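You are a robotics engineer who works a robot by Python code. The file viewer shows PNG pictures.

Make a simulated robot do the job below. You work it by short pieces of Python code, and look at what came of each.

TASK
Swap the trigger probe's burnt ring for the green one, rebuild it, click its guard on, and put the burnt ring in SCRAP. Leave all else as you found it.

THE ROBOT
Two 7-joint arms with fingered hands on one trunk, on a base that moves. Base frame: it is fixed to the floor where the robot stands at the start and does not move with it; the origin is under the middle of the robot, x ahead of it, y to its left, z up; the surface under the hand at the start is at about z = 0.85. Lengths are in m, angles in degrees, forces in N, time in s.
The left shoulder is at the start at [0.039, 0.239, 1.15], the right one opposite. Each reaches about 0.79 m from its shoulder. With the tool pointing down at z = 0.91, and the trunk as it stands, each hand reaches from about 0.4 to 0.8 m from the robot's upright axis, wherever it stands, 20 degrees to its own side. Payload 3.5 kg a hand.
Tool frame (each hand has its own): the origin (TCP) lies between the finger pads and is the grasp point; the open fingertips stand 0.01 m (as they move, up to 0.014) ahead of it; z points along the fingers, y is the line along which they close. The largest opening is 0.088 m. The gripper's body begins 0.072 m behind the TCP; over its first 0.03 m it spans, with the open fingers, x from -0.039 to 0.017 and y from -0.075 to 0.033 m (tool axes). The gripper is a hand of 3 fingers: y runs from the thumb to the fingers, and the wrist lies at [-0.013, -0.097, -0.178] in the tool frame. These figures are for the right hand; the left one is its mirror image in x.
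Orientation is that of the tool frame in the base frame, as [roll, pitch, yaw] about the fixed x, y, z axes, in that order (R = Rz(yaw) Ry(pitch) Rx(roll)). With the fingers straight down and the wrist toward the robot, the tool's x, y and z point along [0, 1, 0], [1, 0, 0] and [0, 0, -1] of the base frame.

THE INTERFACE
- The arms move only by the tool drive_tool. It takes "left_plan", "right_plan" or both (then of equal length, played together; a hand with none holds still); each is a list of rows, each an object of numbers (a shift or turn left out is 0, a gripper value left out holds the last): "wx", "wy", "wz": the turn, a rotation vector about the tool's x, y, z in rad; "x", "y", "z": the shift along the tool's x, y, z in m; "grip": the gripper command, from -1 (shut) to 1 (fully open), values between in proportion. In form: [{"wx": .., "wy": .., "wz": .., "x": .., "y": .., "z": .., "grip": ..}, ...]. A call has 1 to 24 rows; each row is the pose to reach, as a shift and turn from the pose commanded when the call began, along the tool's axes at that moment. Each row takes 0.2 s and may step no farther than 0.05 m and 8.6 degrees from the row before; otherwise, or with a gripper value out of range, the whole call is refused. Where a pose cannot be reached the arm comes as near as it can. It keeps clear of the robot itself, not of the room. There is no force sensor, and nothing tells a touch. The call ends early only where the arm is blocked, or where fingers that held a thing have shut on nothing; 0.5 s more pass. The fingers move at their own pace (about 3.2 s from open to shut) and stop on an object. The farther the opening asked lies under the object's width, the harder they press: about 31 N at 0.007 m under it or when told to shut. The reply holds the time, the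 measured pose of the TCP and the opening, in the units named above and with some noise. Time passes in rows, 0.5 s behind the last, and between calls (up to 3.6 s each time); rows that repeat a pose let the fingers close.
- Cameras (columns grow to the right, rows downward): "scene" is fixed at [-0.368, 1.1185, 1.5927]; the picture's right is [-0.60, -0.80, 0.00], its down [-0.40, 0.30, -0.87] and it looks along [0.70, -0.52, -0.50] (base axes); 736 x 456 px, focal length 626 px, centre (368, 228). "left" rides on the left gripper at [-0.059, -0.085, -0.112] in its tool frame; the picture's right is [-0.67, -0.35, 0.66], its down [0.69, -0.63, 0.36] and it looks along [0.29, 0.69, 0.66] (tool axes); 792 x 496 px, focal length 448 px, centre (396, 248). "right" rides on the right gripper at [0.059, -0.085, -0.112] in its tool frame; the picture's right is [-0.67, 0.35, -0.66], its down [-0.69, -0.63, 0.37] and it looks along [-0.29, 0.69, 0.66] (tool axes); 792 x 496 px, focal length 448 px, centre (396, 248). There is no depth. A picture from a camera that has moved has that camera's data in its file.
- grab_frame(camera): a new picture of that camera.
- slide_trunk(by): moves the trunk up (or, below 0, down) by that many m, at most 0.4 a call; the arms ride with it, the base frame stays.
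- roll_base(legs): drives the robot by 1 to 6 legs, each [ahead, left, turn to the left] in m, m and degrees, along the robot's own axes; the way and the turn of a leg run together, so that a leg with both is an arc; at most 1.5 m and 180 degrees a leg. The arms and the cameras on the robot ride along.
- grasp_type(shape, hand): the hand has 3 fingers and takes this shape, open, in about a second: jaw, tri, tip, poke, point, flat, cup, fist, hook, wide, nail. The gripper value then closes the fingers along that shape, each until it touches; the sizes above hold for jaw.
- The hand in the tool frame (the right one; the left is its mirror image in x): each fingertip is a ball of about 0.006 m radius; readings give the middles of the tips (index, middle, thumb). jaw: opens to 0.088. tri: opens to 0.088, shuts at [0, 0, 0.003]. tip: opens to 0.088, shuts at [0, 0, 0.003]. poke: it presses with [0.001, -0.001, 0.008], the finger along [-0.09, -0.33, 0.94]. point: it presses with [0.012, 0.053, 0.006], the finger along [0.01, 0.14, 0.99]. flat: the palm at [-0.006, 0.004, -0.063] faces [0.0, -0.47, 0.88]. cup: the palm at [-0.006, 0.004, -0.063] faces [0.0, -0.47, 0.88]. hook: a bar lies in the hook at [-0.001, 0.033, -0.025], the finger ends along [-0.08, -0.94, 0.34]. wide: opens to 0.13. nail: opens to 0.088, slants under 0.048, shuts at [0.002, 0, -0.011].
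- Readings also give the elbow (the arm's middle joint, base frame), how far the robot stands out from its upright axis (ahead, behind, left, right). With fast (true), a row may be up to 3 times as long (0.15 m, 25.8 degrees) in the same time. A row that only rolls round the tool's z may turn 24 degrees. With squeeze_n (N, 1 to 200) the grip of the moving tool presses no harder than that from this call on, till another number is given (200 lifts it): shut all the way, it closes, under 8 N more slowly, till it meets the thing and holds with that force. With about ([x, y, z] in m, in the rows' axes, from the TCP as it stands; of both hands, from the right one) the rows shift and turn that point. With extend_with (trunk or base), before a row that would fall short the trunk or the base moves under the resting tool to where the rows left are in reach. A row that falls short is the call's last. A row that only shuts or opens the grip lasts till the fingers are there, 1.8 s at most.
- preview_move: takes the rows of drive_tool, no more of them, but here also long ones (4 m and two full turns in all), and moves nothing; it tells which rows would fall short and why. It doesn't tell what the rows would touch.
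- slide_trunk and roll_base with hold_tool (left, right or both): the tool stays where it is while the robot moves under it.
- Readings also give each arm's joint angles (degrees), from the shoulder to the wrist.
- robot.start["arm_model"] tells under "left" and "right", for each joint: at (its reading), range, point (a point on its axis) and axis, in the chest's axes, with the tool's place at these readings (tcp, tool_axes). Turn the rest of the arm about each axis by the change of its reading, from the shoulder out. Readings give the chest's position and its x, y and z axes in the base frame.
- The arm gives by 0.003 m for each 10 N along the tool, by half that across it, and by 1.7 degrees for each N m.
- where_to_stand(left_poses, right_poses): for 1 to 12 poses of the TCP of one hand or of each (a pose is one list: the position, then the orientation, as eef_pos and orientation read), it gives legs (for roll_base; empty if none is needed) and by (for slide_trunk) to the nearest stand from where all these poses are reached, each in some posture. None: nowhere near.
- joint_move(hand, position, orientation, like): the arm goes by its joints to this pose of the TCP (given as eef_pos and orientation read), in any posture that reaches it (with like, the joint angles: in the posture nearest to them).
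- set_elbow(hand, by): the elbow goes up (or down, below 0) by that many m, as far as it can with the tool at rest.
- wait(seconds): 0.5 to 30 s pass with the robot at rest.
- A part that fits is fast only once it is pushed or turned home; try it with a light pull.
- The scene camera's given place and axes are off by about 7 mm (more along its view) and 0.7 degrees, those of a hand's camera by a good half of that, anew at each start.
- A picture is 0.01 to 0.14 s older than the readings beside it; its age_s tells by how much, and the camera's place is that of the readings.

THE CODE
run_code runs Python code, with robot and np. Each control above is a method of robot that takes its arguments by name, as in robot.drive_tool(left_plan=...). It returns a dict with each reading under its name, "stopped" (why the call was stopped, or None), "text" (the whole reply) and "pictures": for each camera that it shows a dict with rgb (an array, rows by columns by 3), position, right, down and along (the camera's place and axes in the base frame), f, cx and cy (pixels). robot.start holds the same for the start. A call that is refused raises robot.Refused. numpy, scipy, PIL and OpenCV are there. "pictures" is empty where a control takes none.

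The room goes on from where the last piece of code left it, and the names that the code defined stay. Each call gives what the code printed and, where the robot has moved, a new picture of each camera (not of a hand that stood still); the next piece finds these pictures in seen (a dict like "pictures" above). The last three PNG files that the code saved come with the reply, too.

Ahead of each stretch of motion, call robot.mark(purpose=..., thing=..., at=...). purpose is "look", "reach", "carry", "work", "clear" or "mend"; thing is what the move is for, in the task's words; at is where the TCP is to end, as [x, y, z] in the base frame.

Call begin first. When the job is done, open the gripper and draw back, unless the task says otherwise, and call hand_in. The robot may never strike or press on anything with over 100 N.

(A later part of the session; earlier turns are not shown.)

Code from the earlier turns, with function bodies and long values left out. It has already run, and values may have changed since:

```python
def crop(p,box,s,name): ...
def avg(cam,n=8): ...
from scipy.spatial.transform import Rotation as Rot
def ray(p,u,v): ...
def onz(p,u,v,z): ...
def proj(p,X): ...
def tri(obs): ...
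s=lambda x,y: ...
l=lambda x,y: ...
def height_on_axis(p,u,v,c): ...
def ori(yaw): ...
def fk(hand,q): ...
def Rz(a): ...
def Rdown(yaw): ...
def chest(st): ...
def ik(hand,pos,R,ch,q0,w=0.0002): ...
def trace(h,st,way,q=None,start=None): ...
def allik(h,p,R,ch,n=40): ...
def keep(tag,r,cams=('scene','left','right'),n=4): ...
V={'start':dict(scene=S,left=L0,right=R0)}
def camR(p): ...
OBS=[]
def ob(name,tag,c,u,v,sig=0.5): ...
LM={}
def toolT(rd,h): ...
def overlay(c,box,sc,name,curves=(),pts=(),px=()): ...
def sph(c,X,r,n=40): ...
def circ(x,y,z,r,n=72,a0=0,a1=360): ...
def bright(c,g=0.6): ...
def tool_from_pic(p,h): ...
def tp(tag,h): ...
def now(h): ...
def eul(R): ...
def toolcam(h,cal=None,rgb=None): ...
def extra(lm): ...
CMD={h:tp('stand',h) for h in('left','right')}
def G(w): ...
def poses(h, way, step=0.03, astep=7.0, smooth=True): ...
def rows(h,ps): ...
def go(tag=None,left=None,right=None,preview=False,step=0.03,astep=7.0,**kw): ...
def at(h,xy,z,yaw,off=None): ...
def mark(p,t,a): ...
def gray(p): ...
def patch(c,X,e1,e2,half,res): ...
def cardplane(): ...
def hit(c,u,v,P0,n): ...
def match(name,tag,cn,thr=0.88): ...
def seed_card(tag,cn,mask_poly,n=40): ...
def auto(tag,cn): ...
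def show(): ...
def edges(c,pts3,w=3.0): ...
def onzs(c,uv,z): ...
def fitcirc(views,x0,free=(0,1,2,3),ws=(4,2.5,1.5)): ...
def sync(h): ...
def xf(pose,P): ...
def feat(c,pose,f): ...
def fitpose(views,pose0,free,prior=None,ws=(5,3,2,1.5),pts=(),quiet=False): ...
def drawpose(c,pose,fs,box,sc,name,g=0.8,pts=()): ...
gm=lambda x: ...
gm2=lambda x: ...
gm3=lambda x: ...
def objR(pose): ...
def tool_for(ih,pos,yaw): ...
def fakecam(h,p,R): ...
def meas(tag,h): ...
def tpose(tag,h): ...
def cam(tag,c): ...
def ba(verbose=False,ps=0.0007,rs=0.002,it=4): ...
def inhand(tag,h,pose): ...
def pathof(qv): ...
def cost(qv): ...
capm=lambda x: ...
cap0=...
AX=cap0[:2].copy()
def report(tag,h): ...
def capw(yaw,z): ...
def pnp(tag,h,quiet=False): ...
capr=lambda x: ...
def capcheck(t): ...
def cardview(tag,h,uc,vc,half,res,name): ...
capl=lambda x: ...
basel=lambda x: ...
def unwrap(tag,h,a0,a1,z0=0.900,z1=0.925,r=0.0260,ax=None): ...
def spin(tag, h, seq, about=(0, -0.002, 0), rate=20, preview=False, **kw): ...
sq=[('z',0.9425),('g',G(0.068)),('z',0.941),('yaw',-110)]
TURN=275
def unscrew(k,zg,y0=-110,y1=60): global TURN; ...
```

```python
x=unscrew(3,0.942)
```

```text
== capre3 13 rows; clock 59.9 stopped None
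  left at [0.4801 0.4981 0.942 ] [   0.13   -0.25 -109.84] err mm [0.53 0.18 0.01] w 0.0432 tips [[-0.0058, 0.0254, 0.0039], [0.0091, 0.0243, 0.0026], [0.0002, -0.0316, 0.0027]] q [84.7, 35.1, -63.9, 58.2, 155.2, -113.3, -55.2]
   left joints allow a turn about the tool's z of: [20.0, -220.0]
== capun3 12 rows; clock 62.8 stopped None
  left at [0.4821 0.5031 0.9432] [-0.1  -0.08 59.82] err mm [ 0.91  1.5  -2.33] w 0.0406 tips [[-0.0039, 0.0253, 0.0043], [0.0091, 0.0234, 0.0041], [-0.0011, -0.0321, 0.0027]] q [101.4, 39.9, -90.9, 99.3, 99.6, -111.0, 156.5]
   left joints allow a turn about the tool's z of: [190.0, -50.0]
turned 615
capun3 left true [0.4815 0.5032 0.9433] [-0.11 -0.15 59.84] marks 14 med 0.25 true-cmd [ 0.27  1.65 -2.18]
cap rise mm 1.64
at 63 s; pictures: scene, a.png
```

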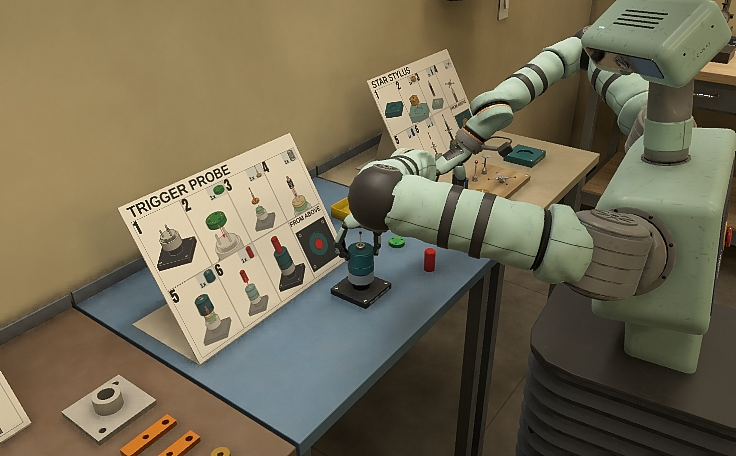

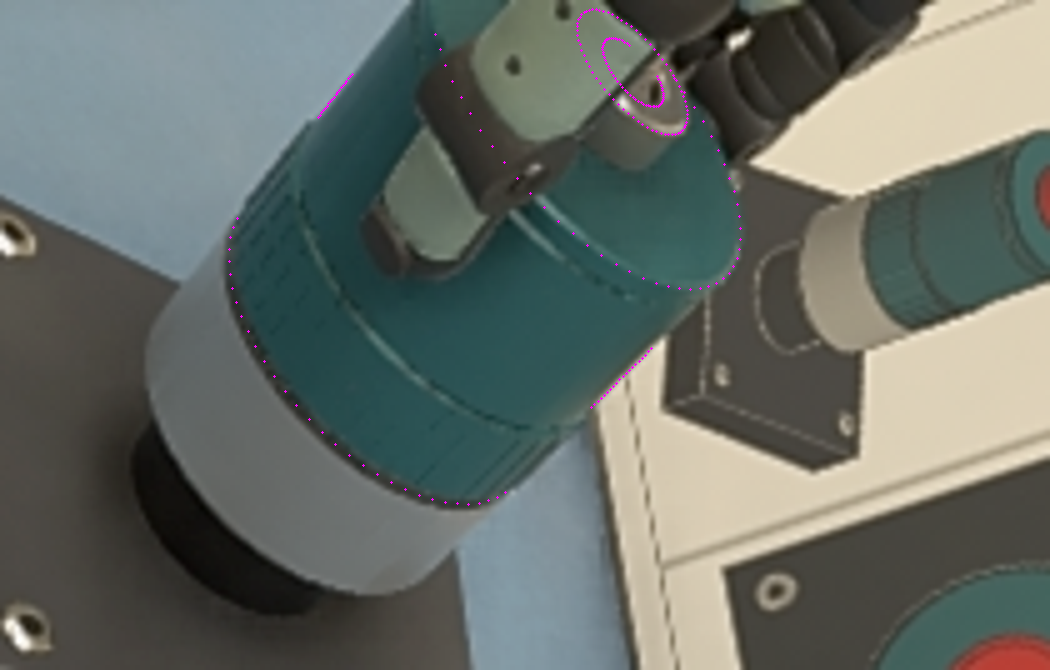

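```python
for k in range(4,7):
    x=unscrew(k,0.941+TURN/360*0.001)
    if (x[2]-cap0[2])>TURN/360*0.001+0.0009: print('free'); break
```

```text
== capre4 13 rows; clock 68.2 stopped None
  left at [0.4803 0.4976 0.9418] [  -0.12   -0.   -109.94] err mm [ 0.73 -0.37 -0.9 ] w 0.0436 tips [[-0.0058, 0.025, 0.0025], [0.0084, 0.025, 0.0035], [0.0009, -0.0321, 0.0029]] q [84.9, 35.0, -63.9, 58.0, 155.2, -113.6, -54.9]
   left joints allow a turn about the tool's z of: [20.0, -220.0]
== capun4 12 rows; clock 71.1 stopped None
  left at [0.4811 0.5027 0.9433] [ 0.07 -0.03 59.97] err mm [-0.1   1.07 -2.94] w 0.0412 tips [[-0.0048, 0.0249, 0.0047], [0.0108, 0.0242, 0.0036], [-0.0002, -0.0316, 0.0026]] q [101.8, 39.8, -91.0, 99.1, 100.1, -111.0, 156.5]
   left joints allow a turn about the tool's z of: [190.0, -50.0]
turned 785
capun4 left true [0.4814 0.5026 0.9434] [ 0.01 -0.04 60.03] marks 14 med 0.27 true-cmd [ 0.14  0.98 -2.77]
cap rise mm 1.83
== capre5 13 rows; clock 76.4 stopped None
  left at [0.4793 0.4973 0.9435] [   0.1    -0.24 -109.95] err mm [-0.23 -0.67  0.33] w 0.0429 tips [[-0.0045, 0.0246, 0.0027], [0.0096, 0.0237, 0.0035], [0.0006, -0.032, 0.0016]] q [85.0, 35.4, -63.7, 58.7, 155.5, -113.6, -54.7]
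   left joints allow a turn about the tool's z of: [20.0, -220.0]
== capun5 12 rows; clock 79.2 stopped None
  left at [0.4818 0.5023 0.944 ] [-0.2  -0.06 59.78] err mm [ 0.54  0.76 -2.7 ] w 0.0406 tips [[-0.0051, 0.026, 0.0027], [0.0096, 0.0246, 0.003], [-0.0001, -0.031, 0.0032]] q [102.0, 40.1, -90.9, 99.5, 100.1, -110.9, 156.5]
   left joints allow a turn about the tool's z of: [190.0, -50.0]
turned 955
capun5 left true [0.4817 0.5025 0.9445] [-0.16 -0.1  59.58] marks 14 med 0.3 true-cmd [ 0.44  0.89 -2.15]
cap rise mm 0.17
== capre6 13 rows; clock 84.7 stopped None
  left at [0.4793 0.4987 0.9447] [  -0.16   -0.13 -109.8 ] err mm [-0.26  0.7   1.  ] w 0.0432 tips [[-0.0052, 0.0239, 0.0027], [0.0086, 0.0245, 0.0035], [-0.0005, -0.0319, 0.003]] q [84.9, 35.1, -63.1, 58.4, 155.2, -114.2, -53.9]
   left joints allow a turn about the tool's z of: [20.0, -220.0]
== capun6 12 rows; clock 87.6 stopped None
  left at [0.4808 0.5024 0.9474] [ 0.18 -0.23 60.03] err mm [-0.42  0.78  0.21] w 0.041 tips [[-0.0038, 0.0246, 0.0045], [0.0098, 0.0242, 0.0027], [-0.0011, -0.0324, 0.0025]] q [100.5, 39.8, -89.0, 99.1, 100.5, -113.6, 157.0]
   left joints allow a turn about the tool's z of: [190.0, -50.0]
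turned 1125
capun6 left true [0.4807 0.5023 0.947 ] [-0.   -0.17 60.09] marks 14 med 0.16 true-cmd [-0.49  0.74 -0.12]
cap rise mm 0.12
at 88 s; pictures: scene, left, a.png
```

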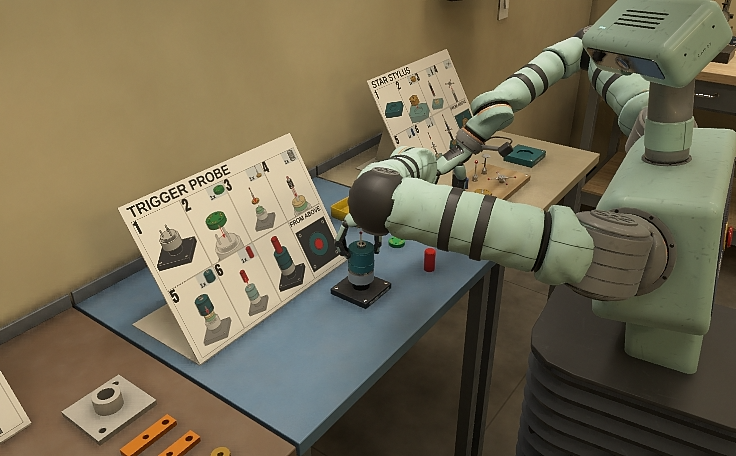

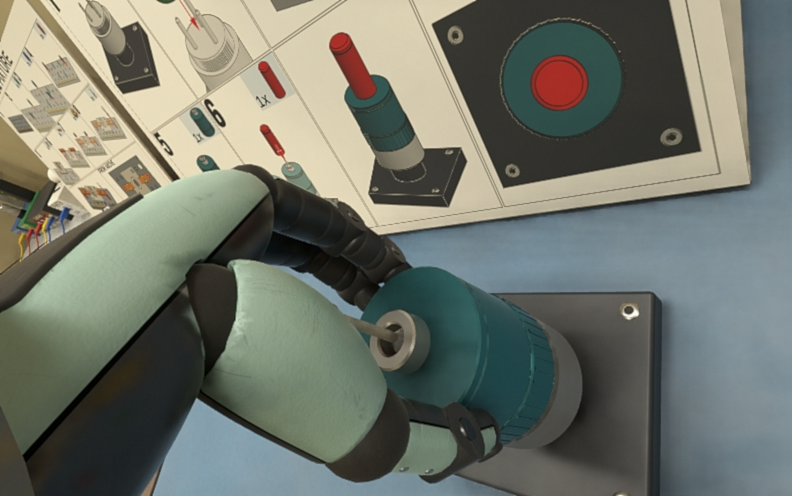

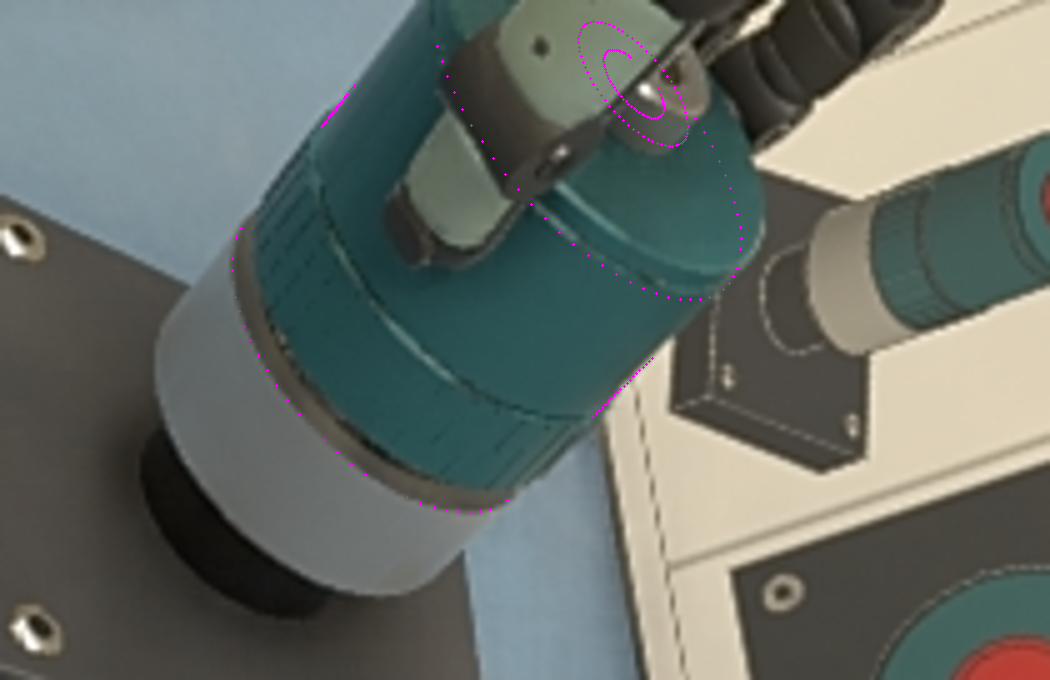

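```python
x=cap0.copy(); x[2]+=0.005
capfree=fitpose([(cam('capun6','left'),capl),(cam('capun6','right'),capr)],x,(0,1,2,3,4),ws=(4,2,1.5))
p=CMD['left'][0]+[-0.0003,0.0006,0]
CS=np.array([0.395,0.645])
mark('carry','teal cap of the trigger probe',[*CS,0.89])
r=go('capup',left=[(p+[0,0,0.04],None,None,0.008),(p+[0,0,0.096],None,None,0.015)])
pnp('capup','left'); pnp('capup','right')
crop(V['capup']['right'],(250,0,450,150),6,'a.png'); crop(V['capup']['left'],(440,300,700,496),5,'b.png')
```

```text
pose [0.48009, 0.49844, 0.95631] tilt [ 0.78 -0.9 ] yaw 0.0 [0.02547, 0.00794, 0.00902, -0.04663, 0.02568, 0.02546, -0.06781, 0.02589, 0.00496] med 0.31 n 267 sd [0.     0.0002 0.0002 0.0033 0.0034]
== capup 10 rows; clock 90.1 stopped None trunk [-0.225, 0.23]
  left at [0.4805 0.5016 1.0405] [ 0.04 -0.12 60.04] err mm [-0.38 -0.59 -2.7 ] w 0.0424 tips [[-0.0048, 0.0233, 0.003], [0.0086, 0.0224, 0.0024], [0.0001, -0.0333, 0.0033]] q [111.2, 43.7, -86.8, 98.7, 113.4, -118.1, 153.9]
   left joints allow a turn about the tool's z of: [170.0, -50.0]
capup left true [0.4794 0.502  1.0413] [ 0.03 -0.14 60.08] marks 19 med 0.28 true-cmd [-1.51 -0.22 -1.83]
capup right true [0.4826 0.2761 0.9913] [ 0.17 -0.06 68.3 ] marks 18 med 0.14 true-cmd None
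at 90 s; pictures: scene, left, a.png, b.png
```

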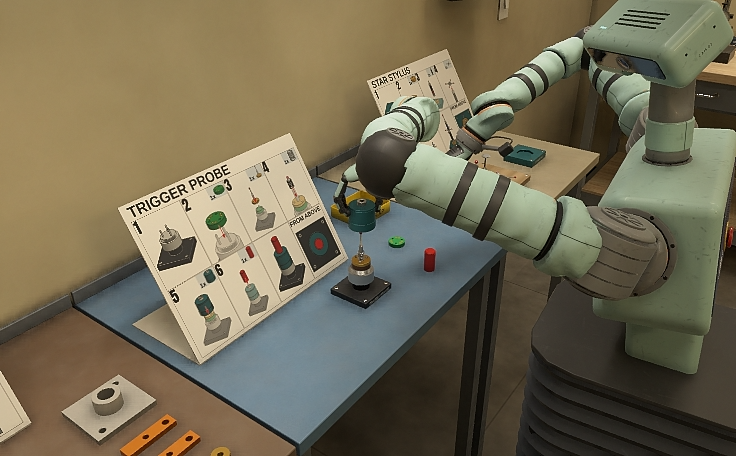

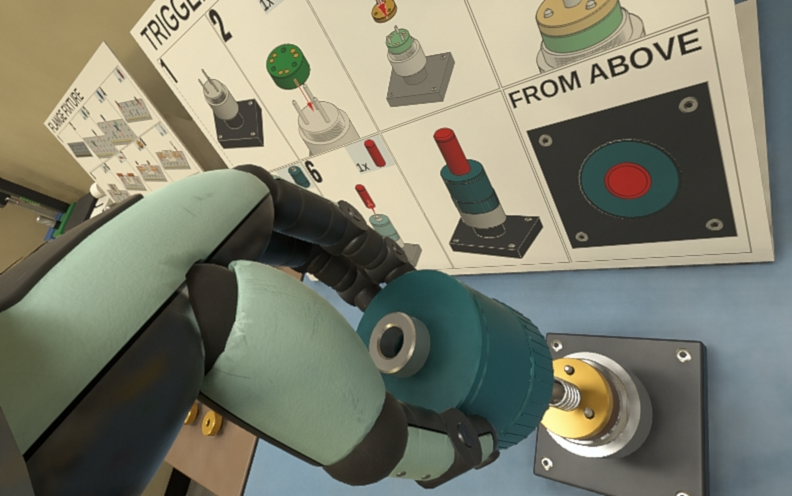

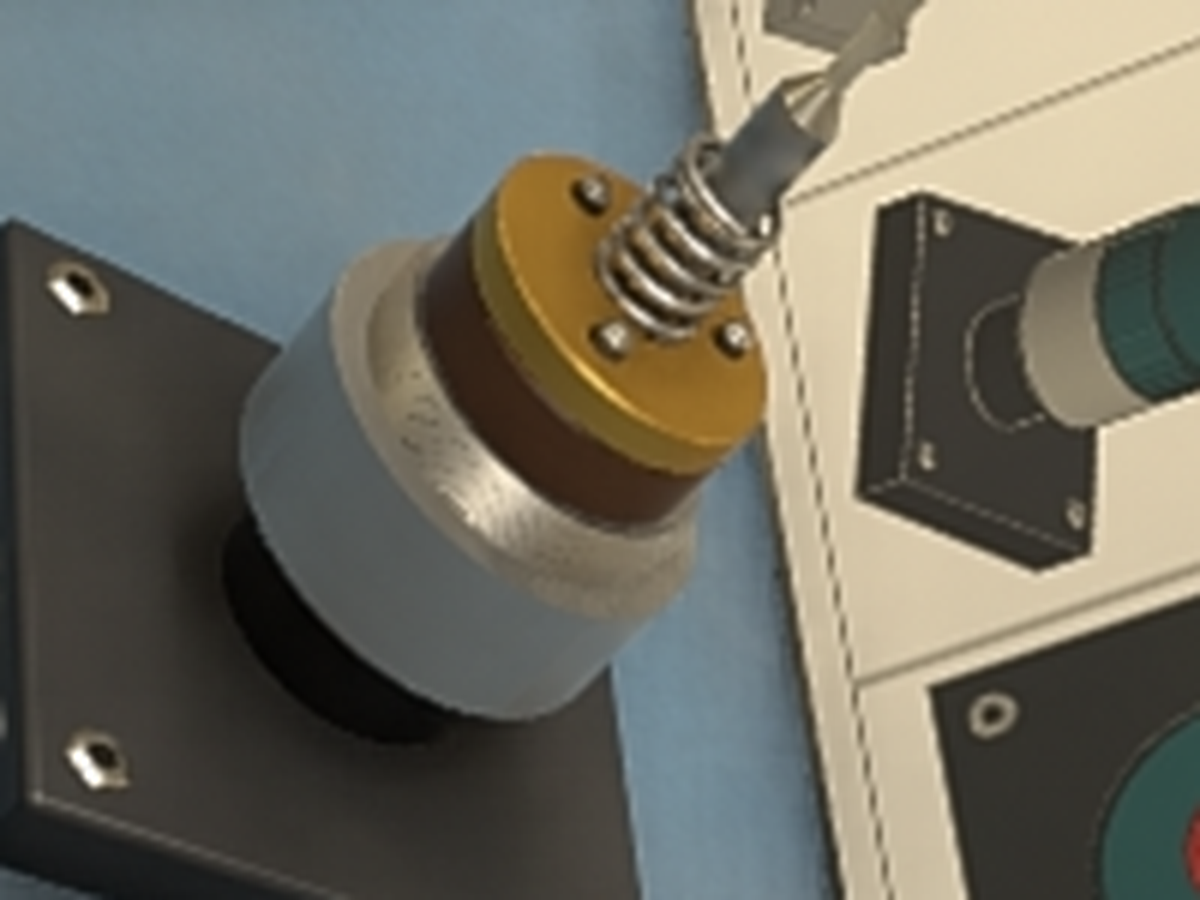

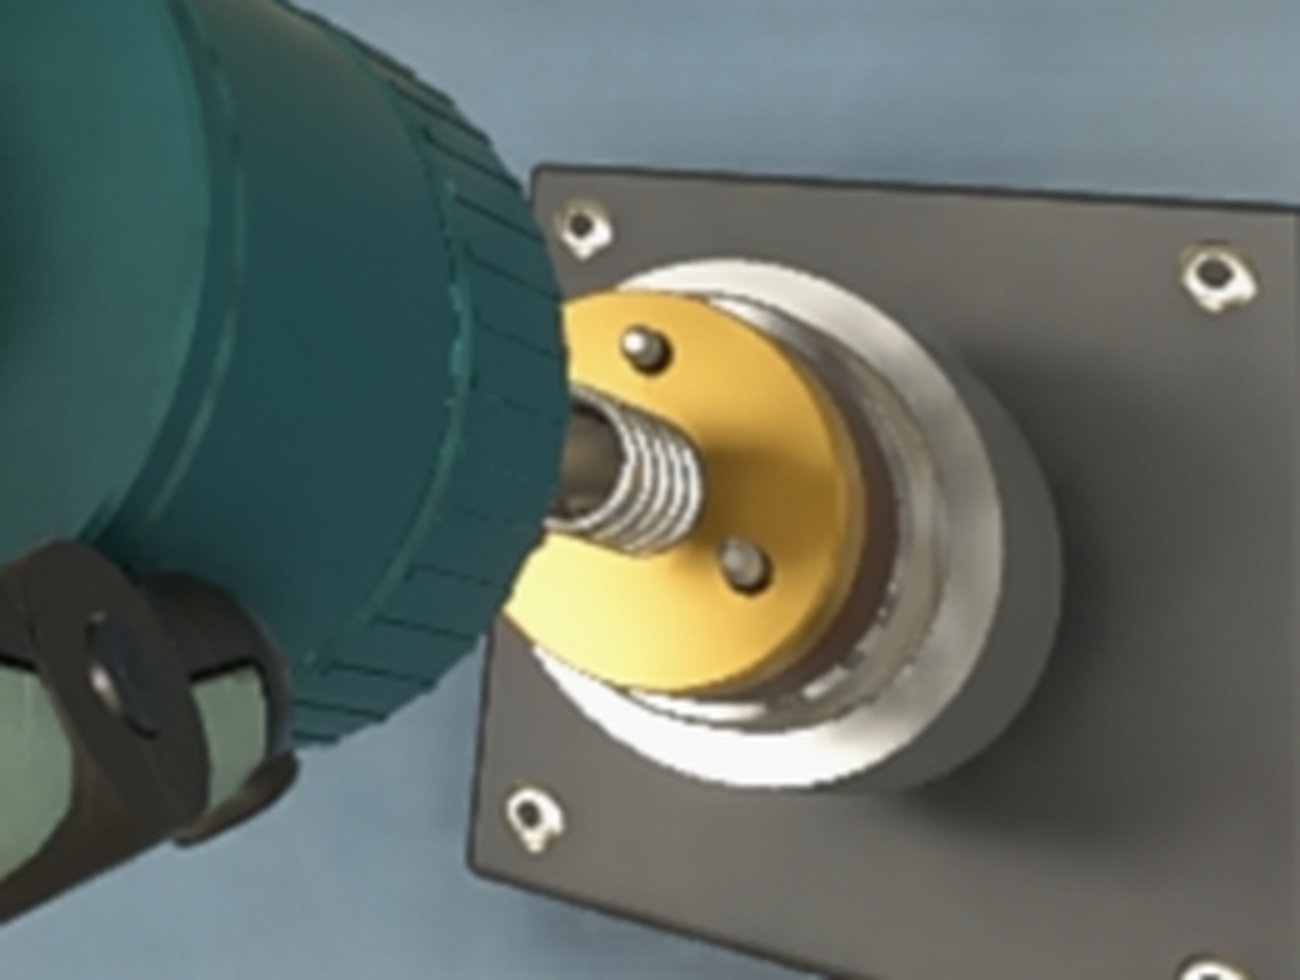

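```python
ih=inhand('capun6','left',capfree)
def pose_from(tag,h,ih,dims):
    p,R=tpose(tag,h); Ro=R@ih[1]; a=Ro[:,2]; ax=np.cross([0,0,1],a); sn=np.linalg.norm(ax); rv=ax/max(sn,1e-12)*np.arcsin(sn)
    Ry=Rot.from_rotvec(rv).as_matrix().T@Ro
    return np.r_[p+R@ih[0],rv[:2],np.degrees(np.arctan2(Ry[1,0],Ry[0,0])),dims[6:]]
x=pose_from('capup','left',ih,cap0); zz=x[2]
caplh=lambda x:[('c',0,x[6],0,190),('c',x[7],x[8],-100,200),('c',x[7],x[14],-180,180),('c',x[9],x[10],-35,80),('s',-0.028,-0.005,x[11],1)]
cl=cam('capup','left')
cap1=fitpose([(cl,caplh)],x,(0,1,2,3,4),prior=lambda x:(x[2]-zz)/0.0005,ws=(6,4,2,1.5))
drawpose(cl,cap1,caplh,(340,250,570,460),6,'a.png')
drawpose(cam('capup','scene'),cap1,caplh,(325,180,400,300),10,'b.png')
IHc=inhand('capup','left',cap1); print(IHc[0]); print(LM['pNLb'],LM['pNRb'],LM['ring'],LM['ruby'])
```

```text
pose [0.47807, 0.49776, 1.05056] tilt [0.52 0.08] yaw -0.01 [0.02547, 0.00794, 0.00902, -0.04663, 0.02568, 0.02546, -0.06781, 0.02589, 0.00496] med 0.33 n 199 sd [0.     0.0002 0.0002 0.0027 0.0033]
[-0.0009 -0.0043 -0.0093]
[0.4253 0.5289 0.8525] [0.4517 0.4448 0.8516] [0.5785 0.3246 0.8616] [0.4806 0.4997 0.9892]
at 90 s; pictures: a.png, b.png
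```

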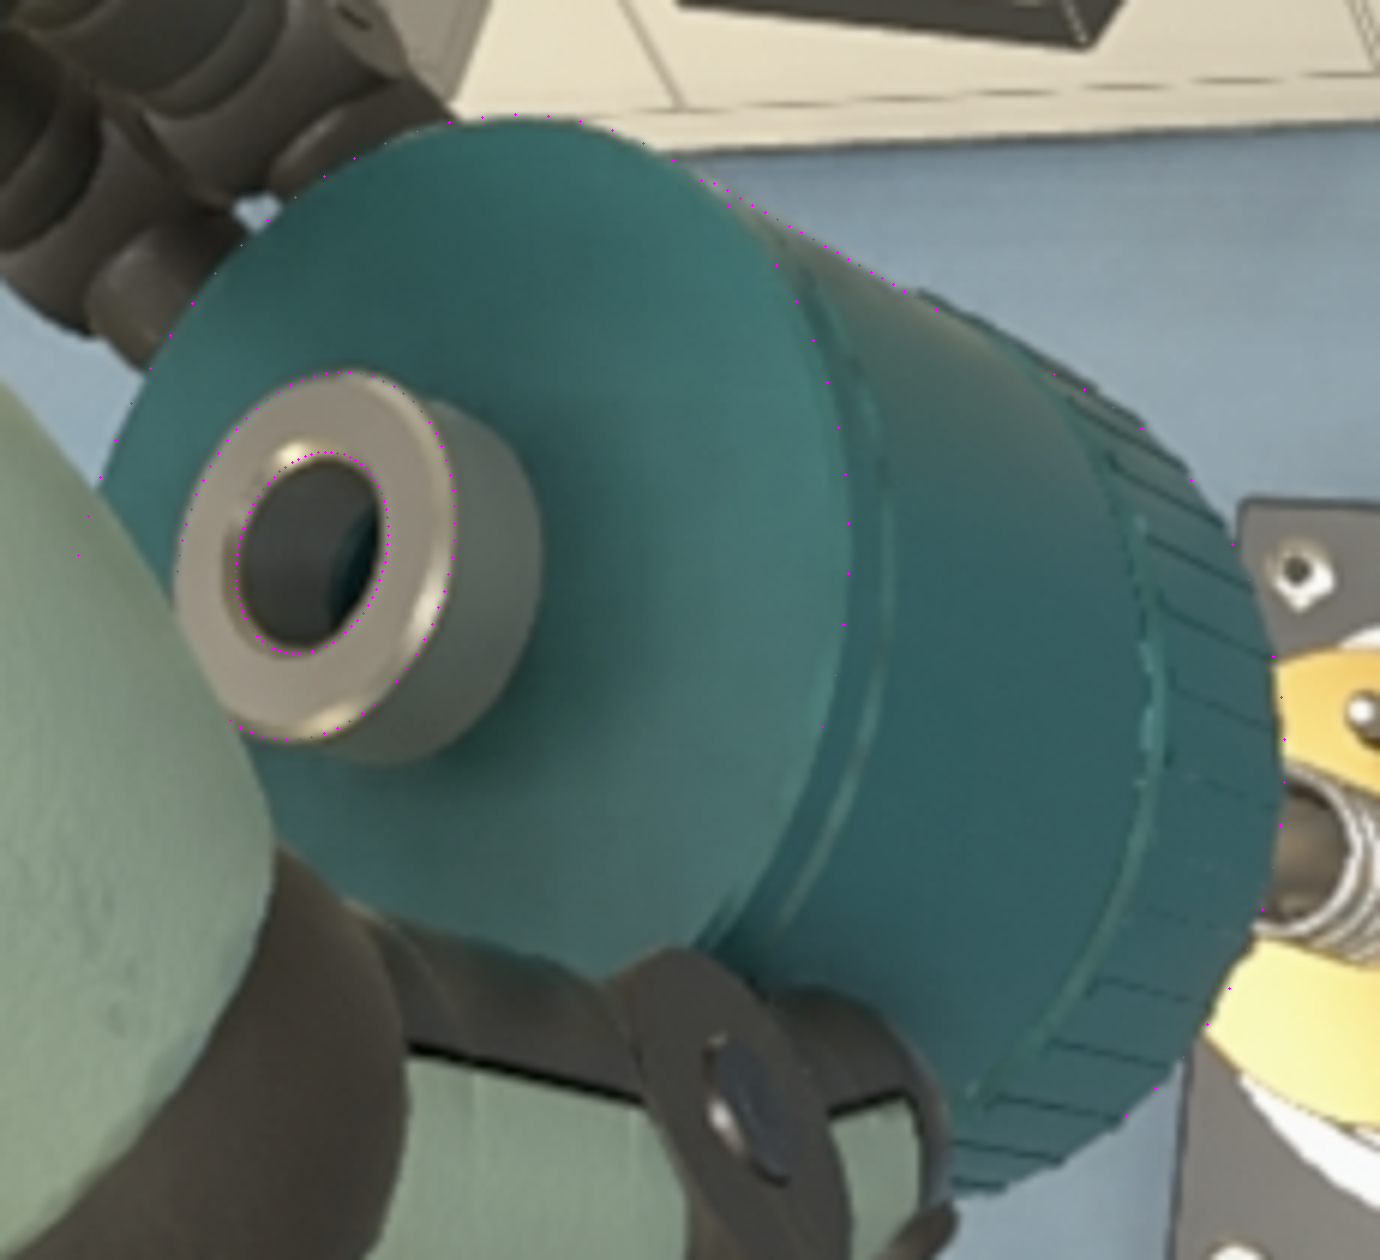

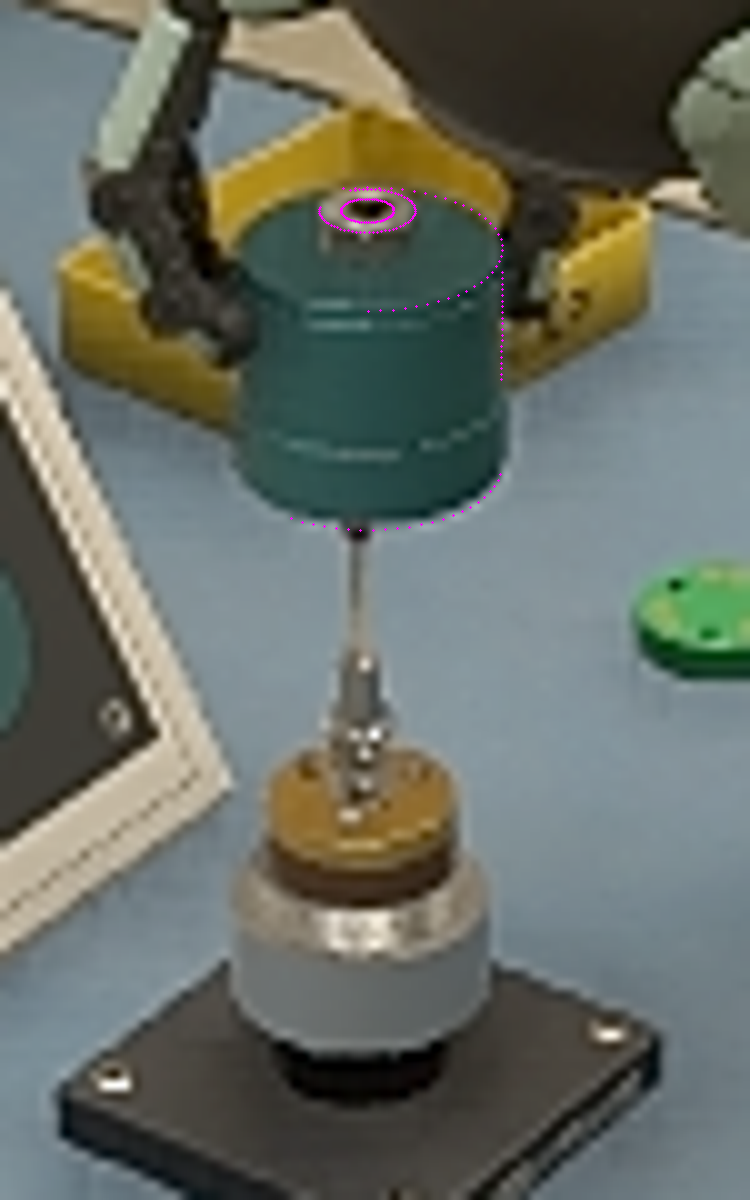

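```python
CS=np.array([0.378,0.612]); ZT=0.852
p0=CMD['left'][0]
pe=at('left',CS,0.8888,10,[IHc[0][0],IHc[0][1],0])
mark('carry','teal cap of the trigger probe',pe)
r=go('capdown',left=[(p0+[-0.045,0.05,0.0],40),(pe+[0.012,-0.012,0.085],15),(pe+[0,0,0.02],10),(pe+[0,0,0.006],10),(pe,10,None,0.003),(pe,None,G(0.07))],step=0.035,astep=7.5)
pnp('capdown','left')
```

```text
== capdown 13 rows; clock 94.0 stopped None trunk [-0.225, 0.23]
  left at [0.3823 0.6146 0.8887] [-0.1   0.3  10.28] err mm [ 0.19  0.94 -0.08] w 0.0723 tips [[-0.0052, 0.0411, 0.004], [0.0091, 0.0412, 0.0031], [-0.0002, -0.0426, 0.0027]] q [64.7, 76.0, -68.7, 121.6, 65.1, -65.1, 80.0]
   left joints allow a turn about the tool's z of: [160.0, -60.0]
capdown left true [0.3824 0.6153 0.8891] [-0.13  0.28 10.33] marks 8 med 0.07 true-cmd [0.29 1.64 0.32]
at 94 s; pictures: scene, left
```

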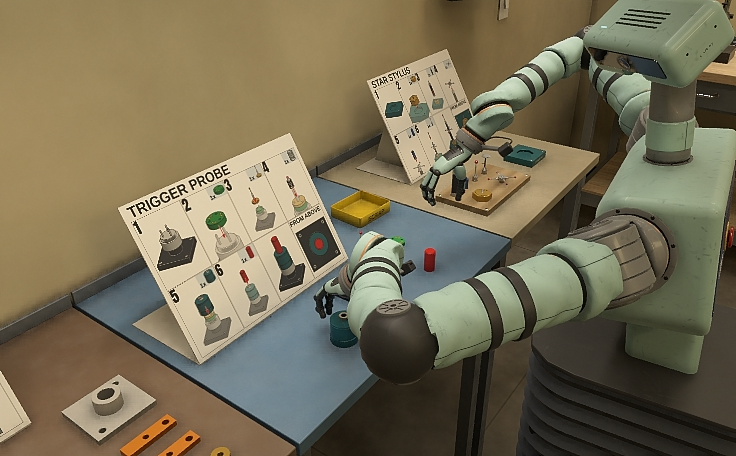

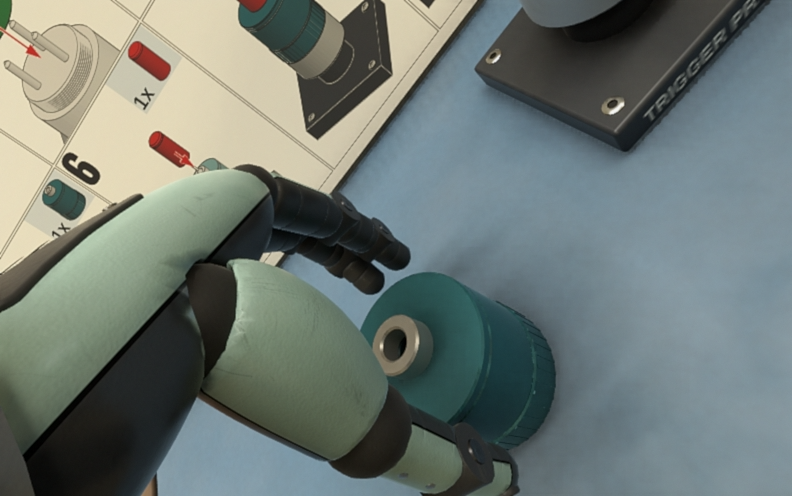

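```python
x=pose_from('capdown','left',IHc,cap0); x[3:5]=0; x[2]=ZT+0.0466
capT=fitpose([(cam('capdown','left'),caplh)],x,(0,1,2),prior=lambda y:(y[2]-x[2])/0.0005,ws=(7,4,2,1.5))
WP3=np.array([0.458,0.345,0.985]); print(proj(fakecam('right',WP3,Rdown(62)),np.array([[*AX,0.87],[*AX,0.92],[*AX,0.99],[*AX,1.02]])))
p0=CMD['left'][0]
mark('reach','stylus of the trigger probe',at('left',AX,0.956,-10))
r=go('presty',left=[(p0+[0,0,0.035],10),((0.405,0.585,0.985),3,G(0.034)),((0.435,0.55,1.012),-3),(at('left',AX,1.012,-10),-10)],right=[(WP3,62,None,0.012)],step=0.036)
auto('presty','left'); auto('presty','right'); auto('capup','left'); auto('capturn3','left'); auto('capdown','left'); auto('capup','right'); ba(); show()
crop(V['presty']['right'],(280,40,520,240),6,'a.png'); crop(V['presty']['left'],(420,300,660,480),6,'b.png')
```

```text
pose [0.37776, 0.6137, 0.89715] tilt [0. 0.] yaw -49.77 [0.02547, 0.00794, 0.00902, -0.04663, 0.02568, 0.02546, -0.06781, 0.02589, 0.00496] med 0.35 n 203 sd [0.0001 0.0001 0.0002]
[[307.7137 164.9012]
 [350.9746 124.8482]
 [432.5628  49.3098]
 [478.6047   6.682 ]]
== presty 7 rows; clock 95.9 stopped None trunk [-0.225, 0.23]
  left at [0.4802 0.4971 1.0131] [-0.18  0.26 -9.88] err mm [ 0.07 -0.78  1.12] w 0.0344 tips [[-0.0046, 0.0232, 0.0024], [0.0093, 0.0231, 0.003], [0.0006, -0.0241, 0.0024]] q [87.0, 57.0, -65.4, 107.0, 91.8, -75.6, 62.1]
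   left joints allow a turn about the tool's z of: [100.0, -120.0]
  right at [0.4564 0.3458 0.9854] [ 0.17  0.04 62.19] err mm [-1.61  0.75  0.4 ] w 0.0453 tips [[0.0046, 0.0279, 0.0043], [-0.009, 0.0284, 0.003], [-0.0012, -0.0298, 0.0034]] q [109.1, 59.4, -96.3, 123.0, -128.3, 53.6, -132.7]
   right joints allow a turn about the tool's z of: [100.0, -20.0]
presty left matched 9
presty right matched 11
capup left matched 19
capturn3 left matched 8
capdown left matched 8
capup right matched 18
rms 0.9 [(('c_preguard_right_14', 'presty', 'left'), array([  6. , -22.7]))]
scene [ 0.0004 -0.0038 -0.0023  0.0037  0.0027  0.0079]
left [-0.0048 -0.0031  0.0035  0.0027  0.0013  0.0027]
right [-0.0033 -0.0014  0.0071  0.003   0.0032 -0.0012]
ball3 [0.6566 0.6403 1.0585]
ball4 [0.6783 0.5415 1.046 ]
cardBL [0.4731 0.8545 0.8552]
cardBR [0.5925 0.4536 0.8552]
cardTR [0.7336 0.4979 1.1163]
cs2 [0.5987 0.4793 0.8798]
gtop [0.4811 0.5004 0.9991]
h1 [0.593  0.3272 0.861 ]
h2 [0.577  0.3127 0.861 ]
ring [0.5792 0.3246 0.861 ]
sFL [0.505  0.5452 0.8656]
sNL [0.4361 0.5242 0.8656]
sNR [0.4572 0.4552 0.8656]
pNLb [0.4257 0.5292 0.8521]
pNRb [0.4521 0.445  0.8512]
sFR [0.5253 0.4758 0.8663]
h3 [0.5725 0.3337 0.8608]
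ruby [0.4809 0.5001 0.9888]
at 96 s; pictures: scene, right, left, a.png, b.png
```

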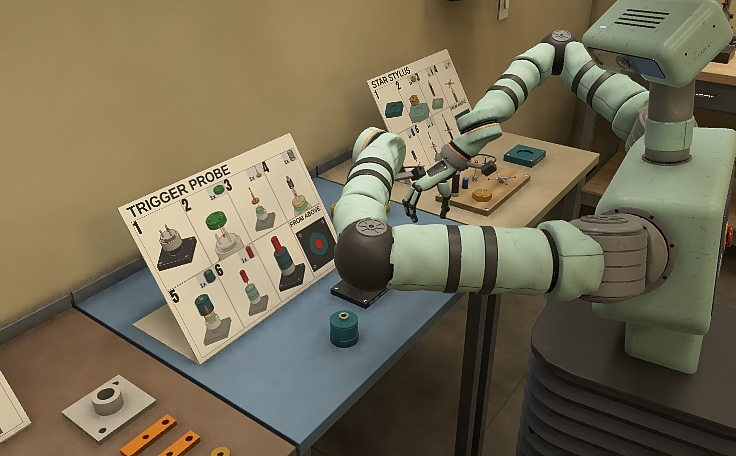

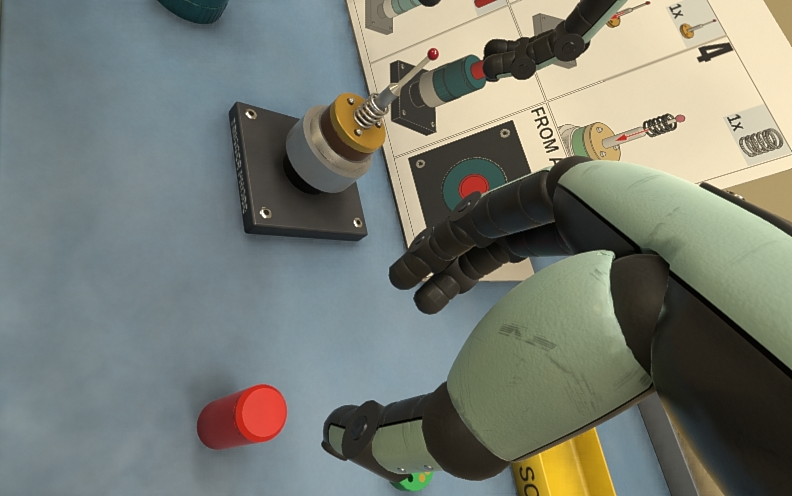

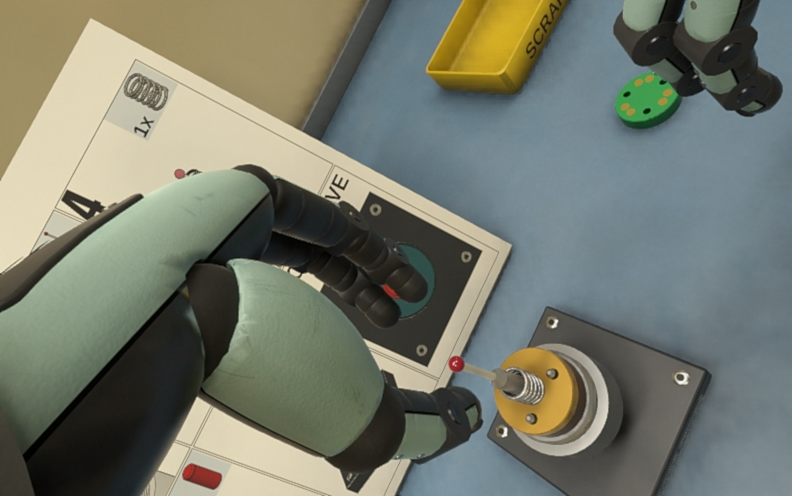

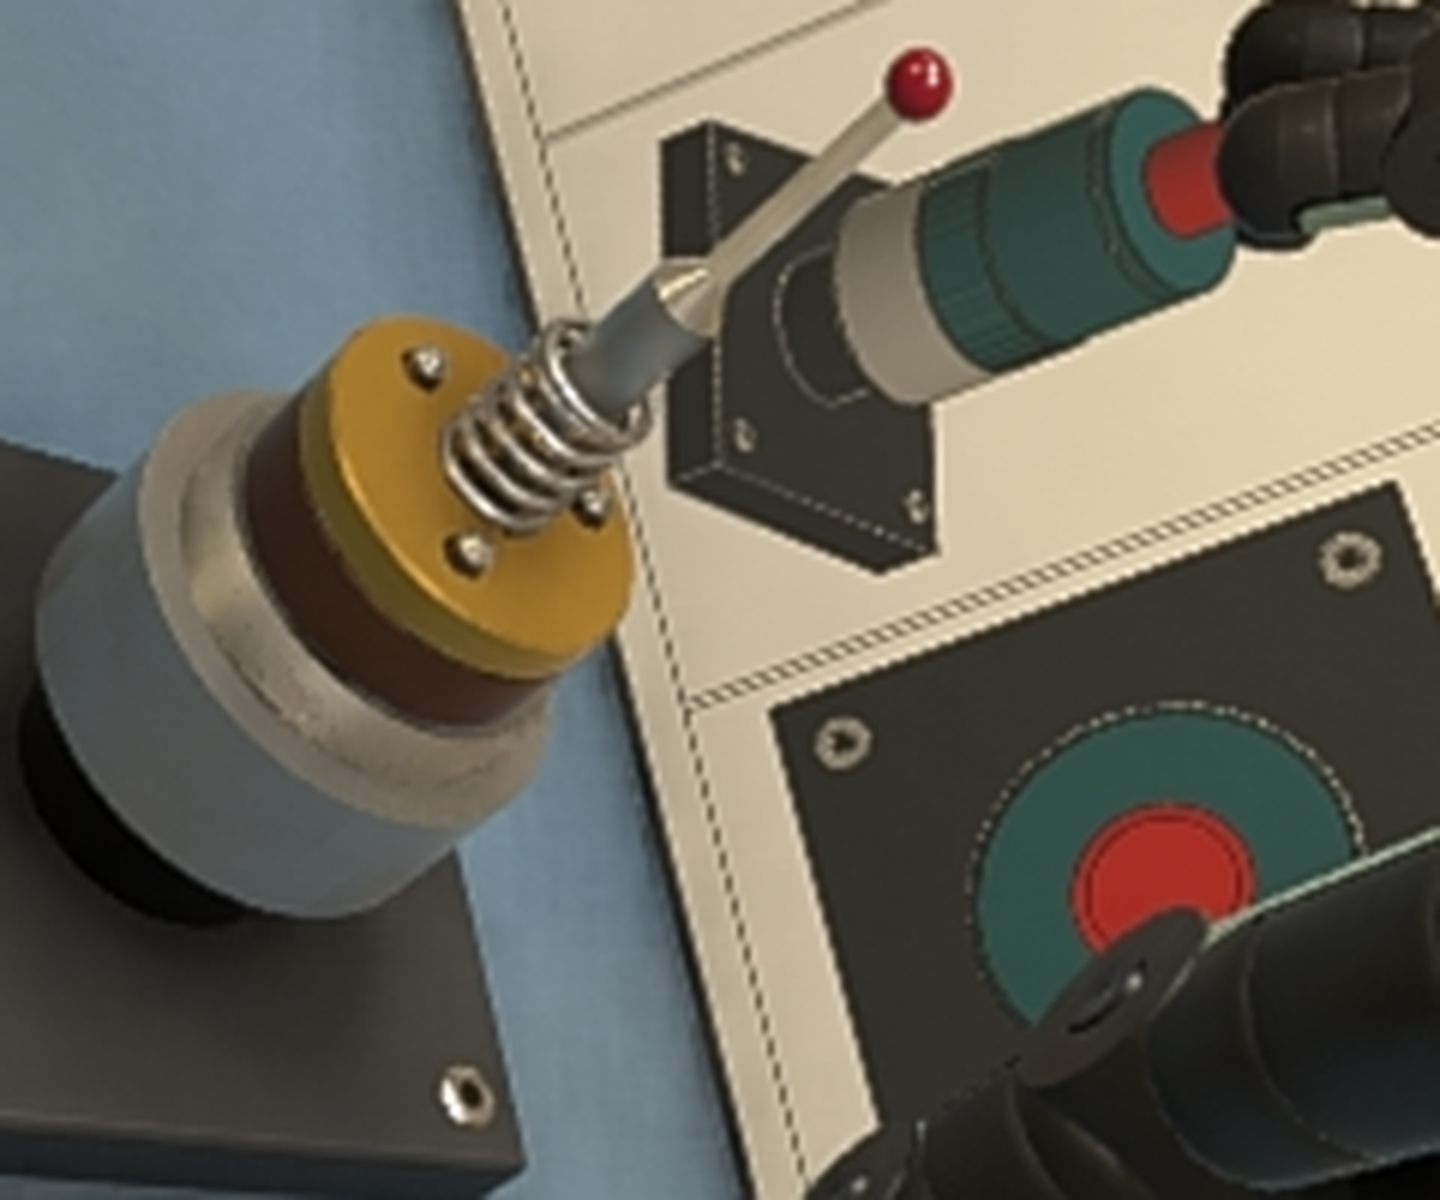

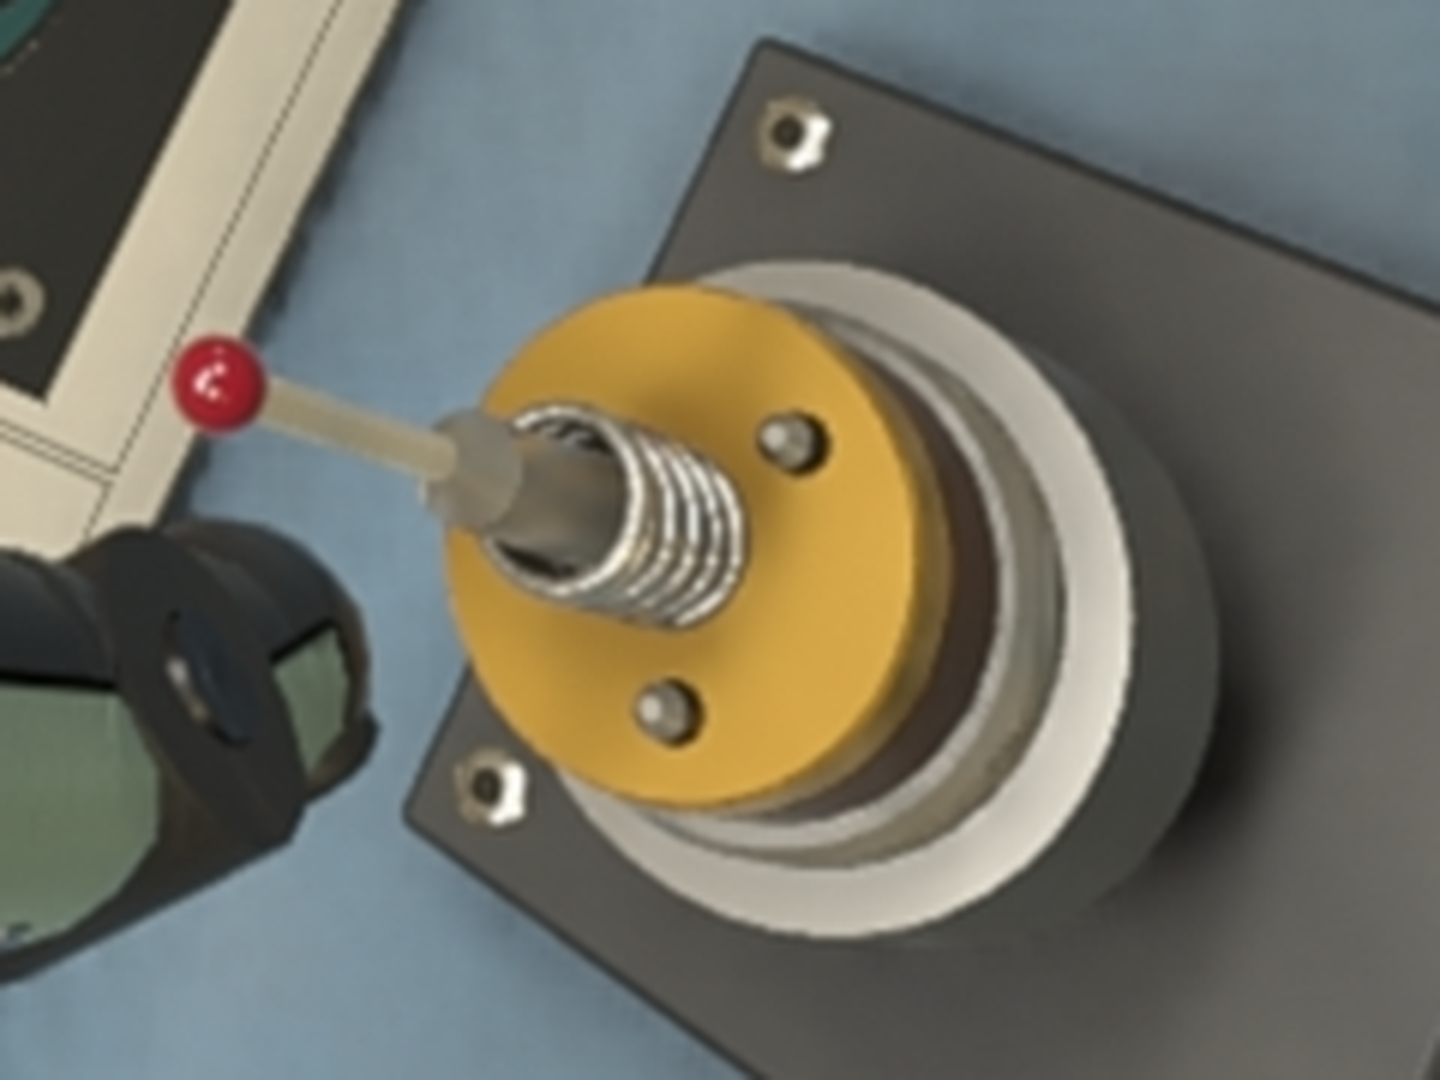

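```python
OBS[:]=[o for o in OBS if o[:3]!=('c_preguard_right_14','presty','left')]
def obr(name,tag,c,u,v,sig=0.5):
    OBS[:]=[o for o in OBS if o[:3]!=(name,tag,c)]; ob(name,tag,c,u,v,sig)
lp=lambda x,y:(420+x/6,300+y/6); rp=lambda x,y:(280+x/6,40+y/6)
obr('ruby','presty','left',*lp(219,384),0.3); obr('ruby','presty','right',*rp(919,84),0.3); obr('ruby','overcap','left',460+189/7,310+440/7,0.3)
obr('pinA','presty','left',*lp(773,436)); obr('pinB','presty','left',*lp(651,709)); obr('pinA','presty','right',*rp(478,545)); obr('pinB','presty','right',*rp(433,358))
obr('pinC','presty','right',*rp(602,497)); obr('pinC','capup','right',250+741/6,331/6); obr('pinC','capup','left',440+634/5,300+345/5); obr('pinA','capup','left',440+733/5,300+557/5)
obr('sFR','presty','left',*lp(786,132)); obr('sFL','presty','left',*lp(485,788))
ba(); cl,cr=cam('presty','left'),cam('presty','right')
PIN=np.array([LM[n] for n in('pinA','pinB','pinC')]); pc=PIN.mean(0); print(PIN,pc,np.linalg.norm(PIN[:,:2]-pc[:2],axis=1),np.degrees(np.arctan2(*(PIN-pc)[:,1::-1].T)),LM['ruby'])
print('spring top',tri([(cl,*lp(560,502)),(cr,*rp(598,385))]),'cone base',tri([(cl,*lp(475,468)),(cr,*rp(685,298))]))
print('holes',tri([(cl,*lp(796,444)),(cr,*rp(468,556))]),tri([(cl,*lp(673,713)),(cr,*rp(424,368))]))
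# stylus frame: origin at the middle of the plate's top
stym=lambda x:[('c',0,x[6],-180,180),('c',x[7],x[8],-70,70),('c',x[9],x[10],-70,70),('c',x[11],x[12],-110,110),('s',0.02,0.029,x[13],1),('s',0.02,0.029,x[13],-1)]
st0=fitpose([(c,stym) for c in(cl,cr,cam('capup','right'))],[*LM['ruby'][:2],0.926,0,0,0,0.019,-0.005,0.019,-0.014,0.019,-0.022,0.026,0.004],(0,1,2,6,7,8,9,10,11,12,13),ws=(3,2,1.5))
drawpose(cl,st0,stym,(440,330,640,470),7,'a.png',pts=PIN); drawpose(cr,st0,stym,(280,40,450,200),7,'b.png',pts=PIN)
print(tpose('presty','left')[0]-CMD['left'][0],eul(tpose('presty','left')[1]),tpose('presty','right')[0]-CMD['right'][0],eul(tpose('presty','right')[1]))
```

```text
rms 0.26 []
[[0.4786 0.4885 0.9303]
 [0.4722 0.5094 0.9301]
 [0.493  0.5039 0.9307]] [0.4813 0.5006 0.9304] [0.0124 0.0126 0.0122] [-102.5765  135.7842   15.8333] [0.4808 0.5001 0.9886]
spring top (array([0.481 , 0.5002, 0.9447]), [0.0002, 0.0002]) cone base (array([0.4803, 0.4996, 0.9586]), [0.0001, 0.0001])
holes (array([0.478 , 0.4879, 0.9288]), [0.0002, 0.0002]) (array([0.4715, 0.5086, 0.929 ]), [0.0001, 0.0001])
pose [0.48094, 0.50026, 0.92752] tilt [0. 0.] yaw 0.0 [0.01894, -0.00488, 0.01942, -0.01616, 0.01892, -0.02304, 0.02614, 0.00398] med 0.21 n 603 sd [0.0001 0.0001 0.0001 0.0001 0.0003 0.0002 0.0002 0.0001 0.0002 0.0001 0.0001]
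[ 0.0002 -0.0005  0.0004] [-0.28  0.43 -9.9 ] [-0.001   0.0009  0.0003] [ 0.23  0.12 62.18]
at 96 s; pictures: a.png, b.png
```

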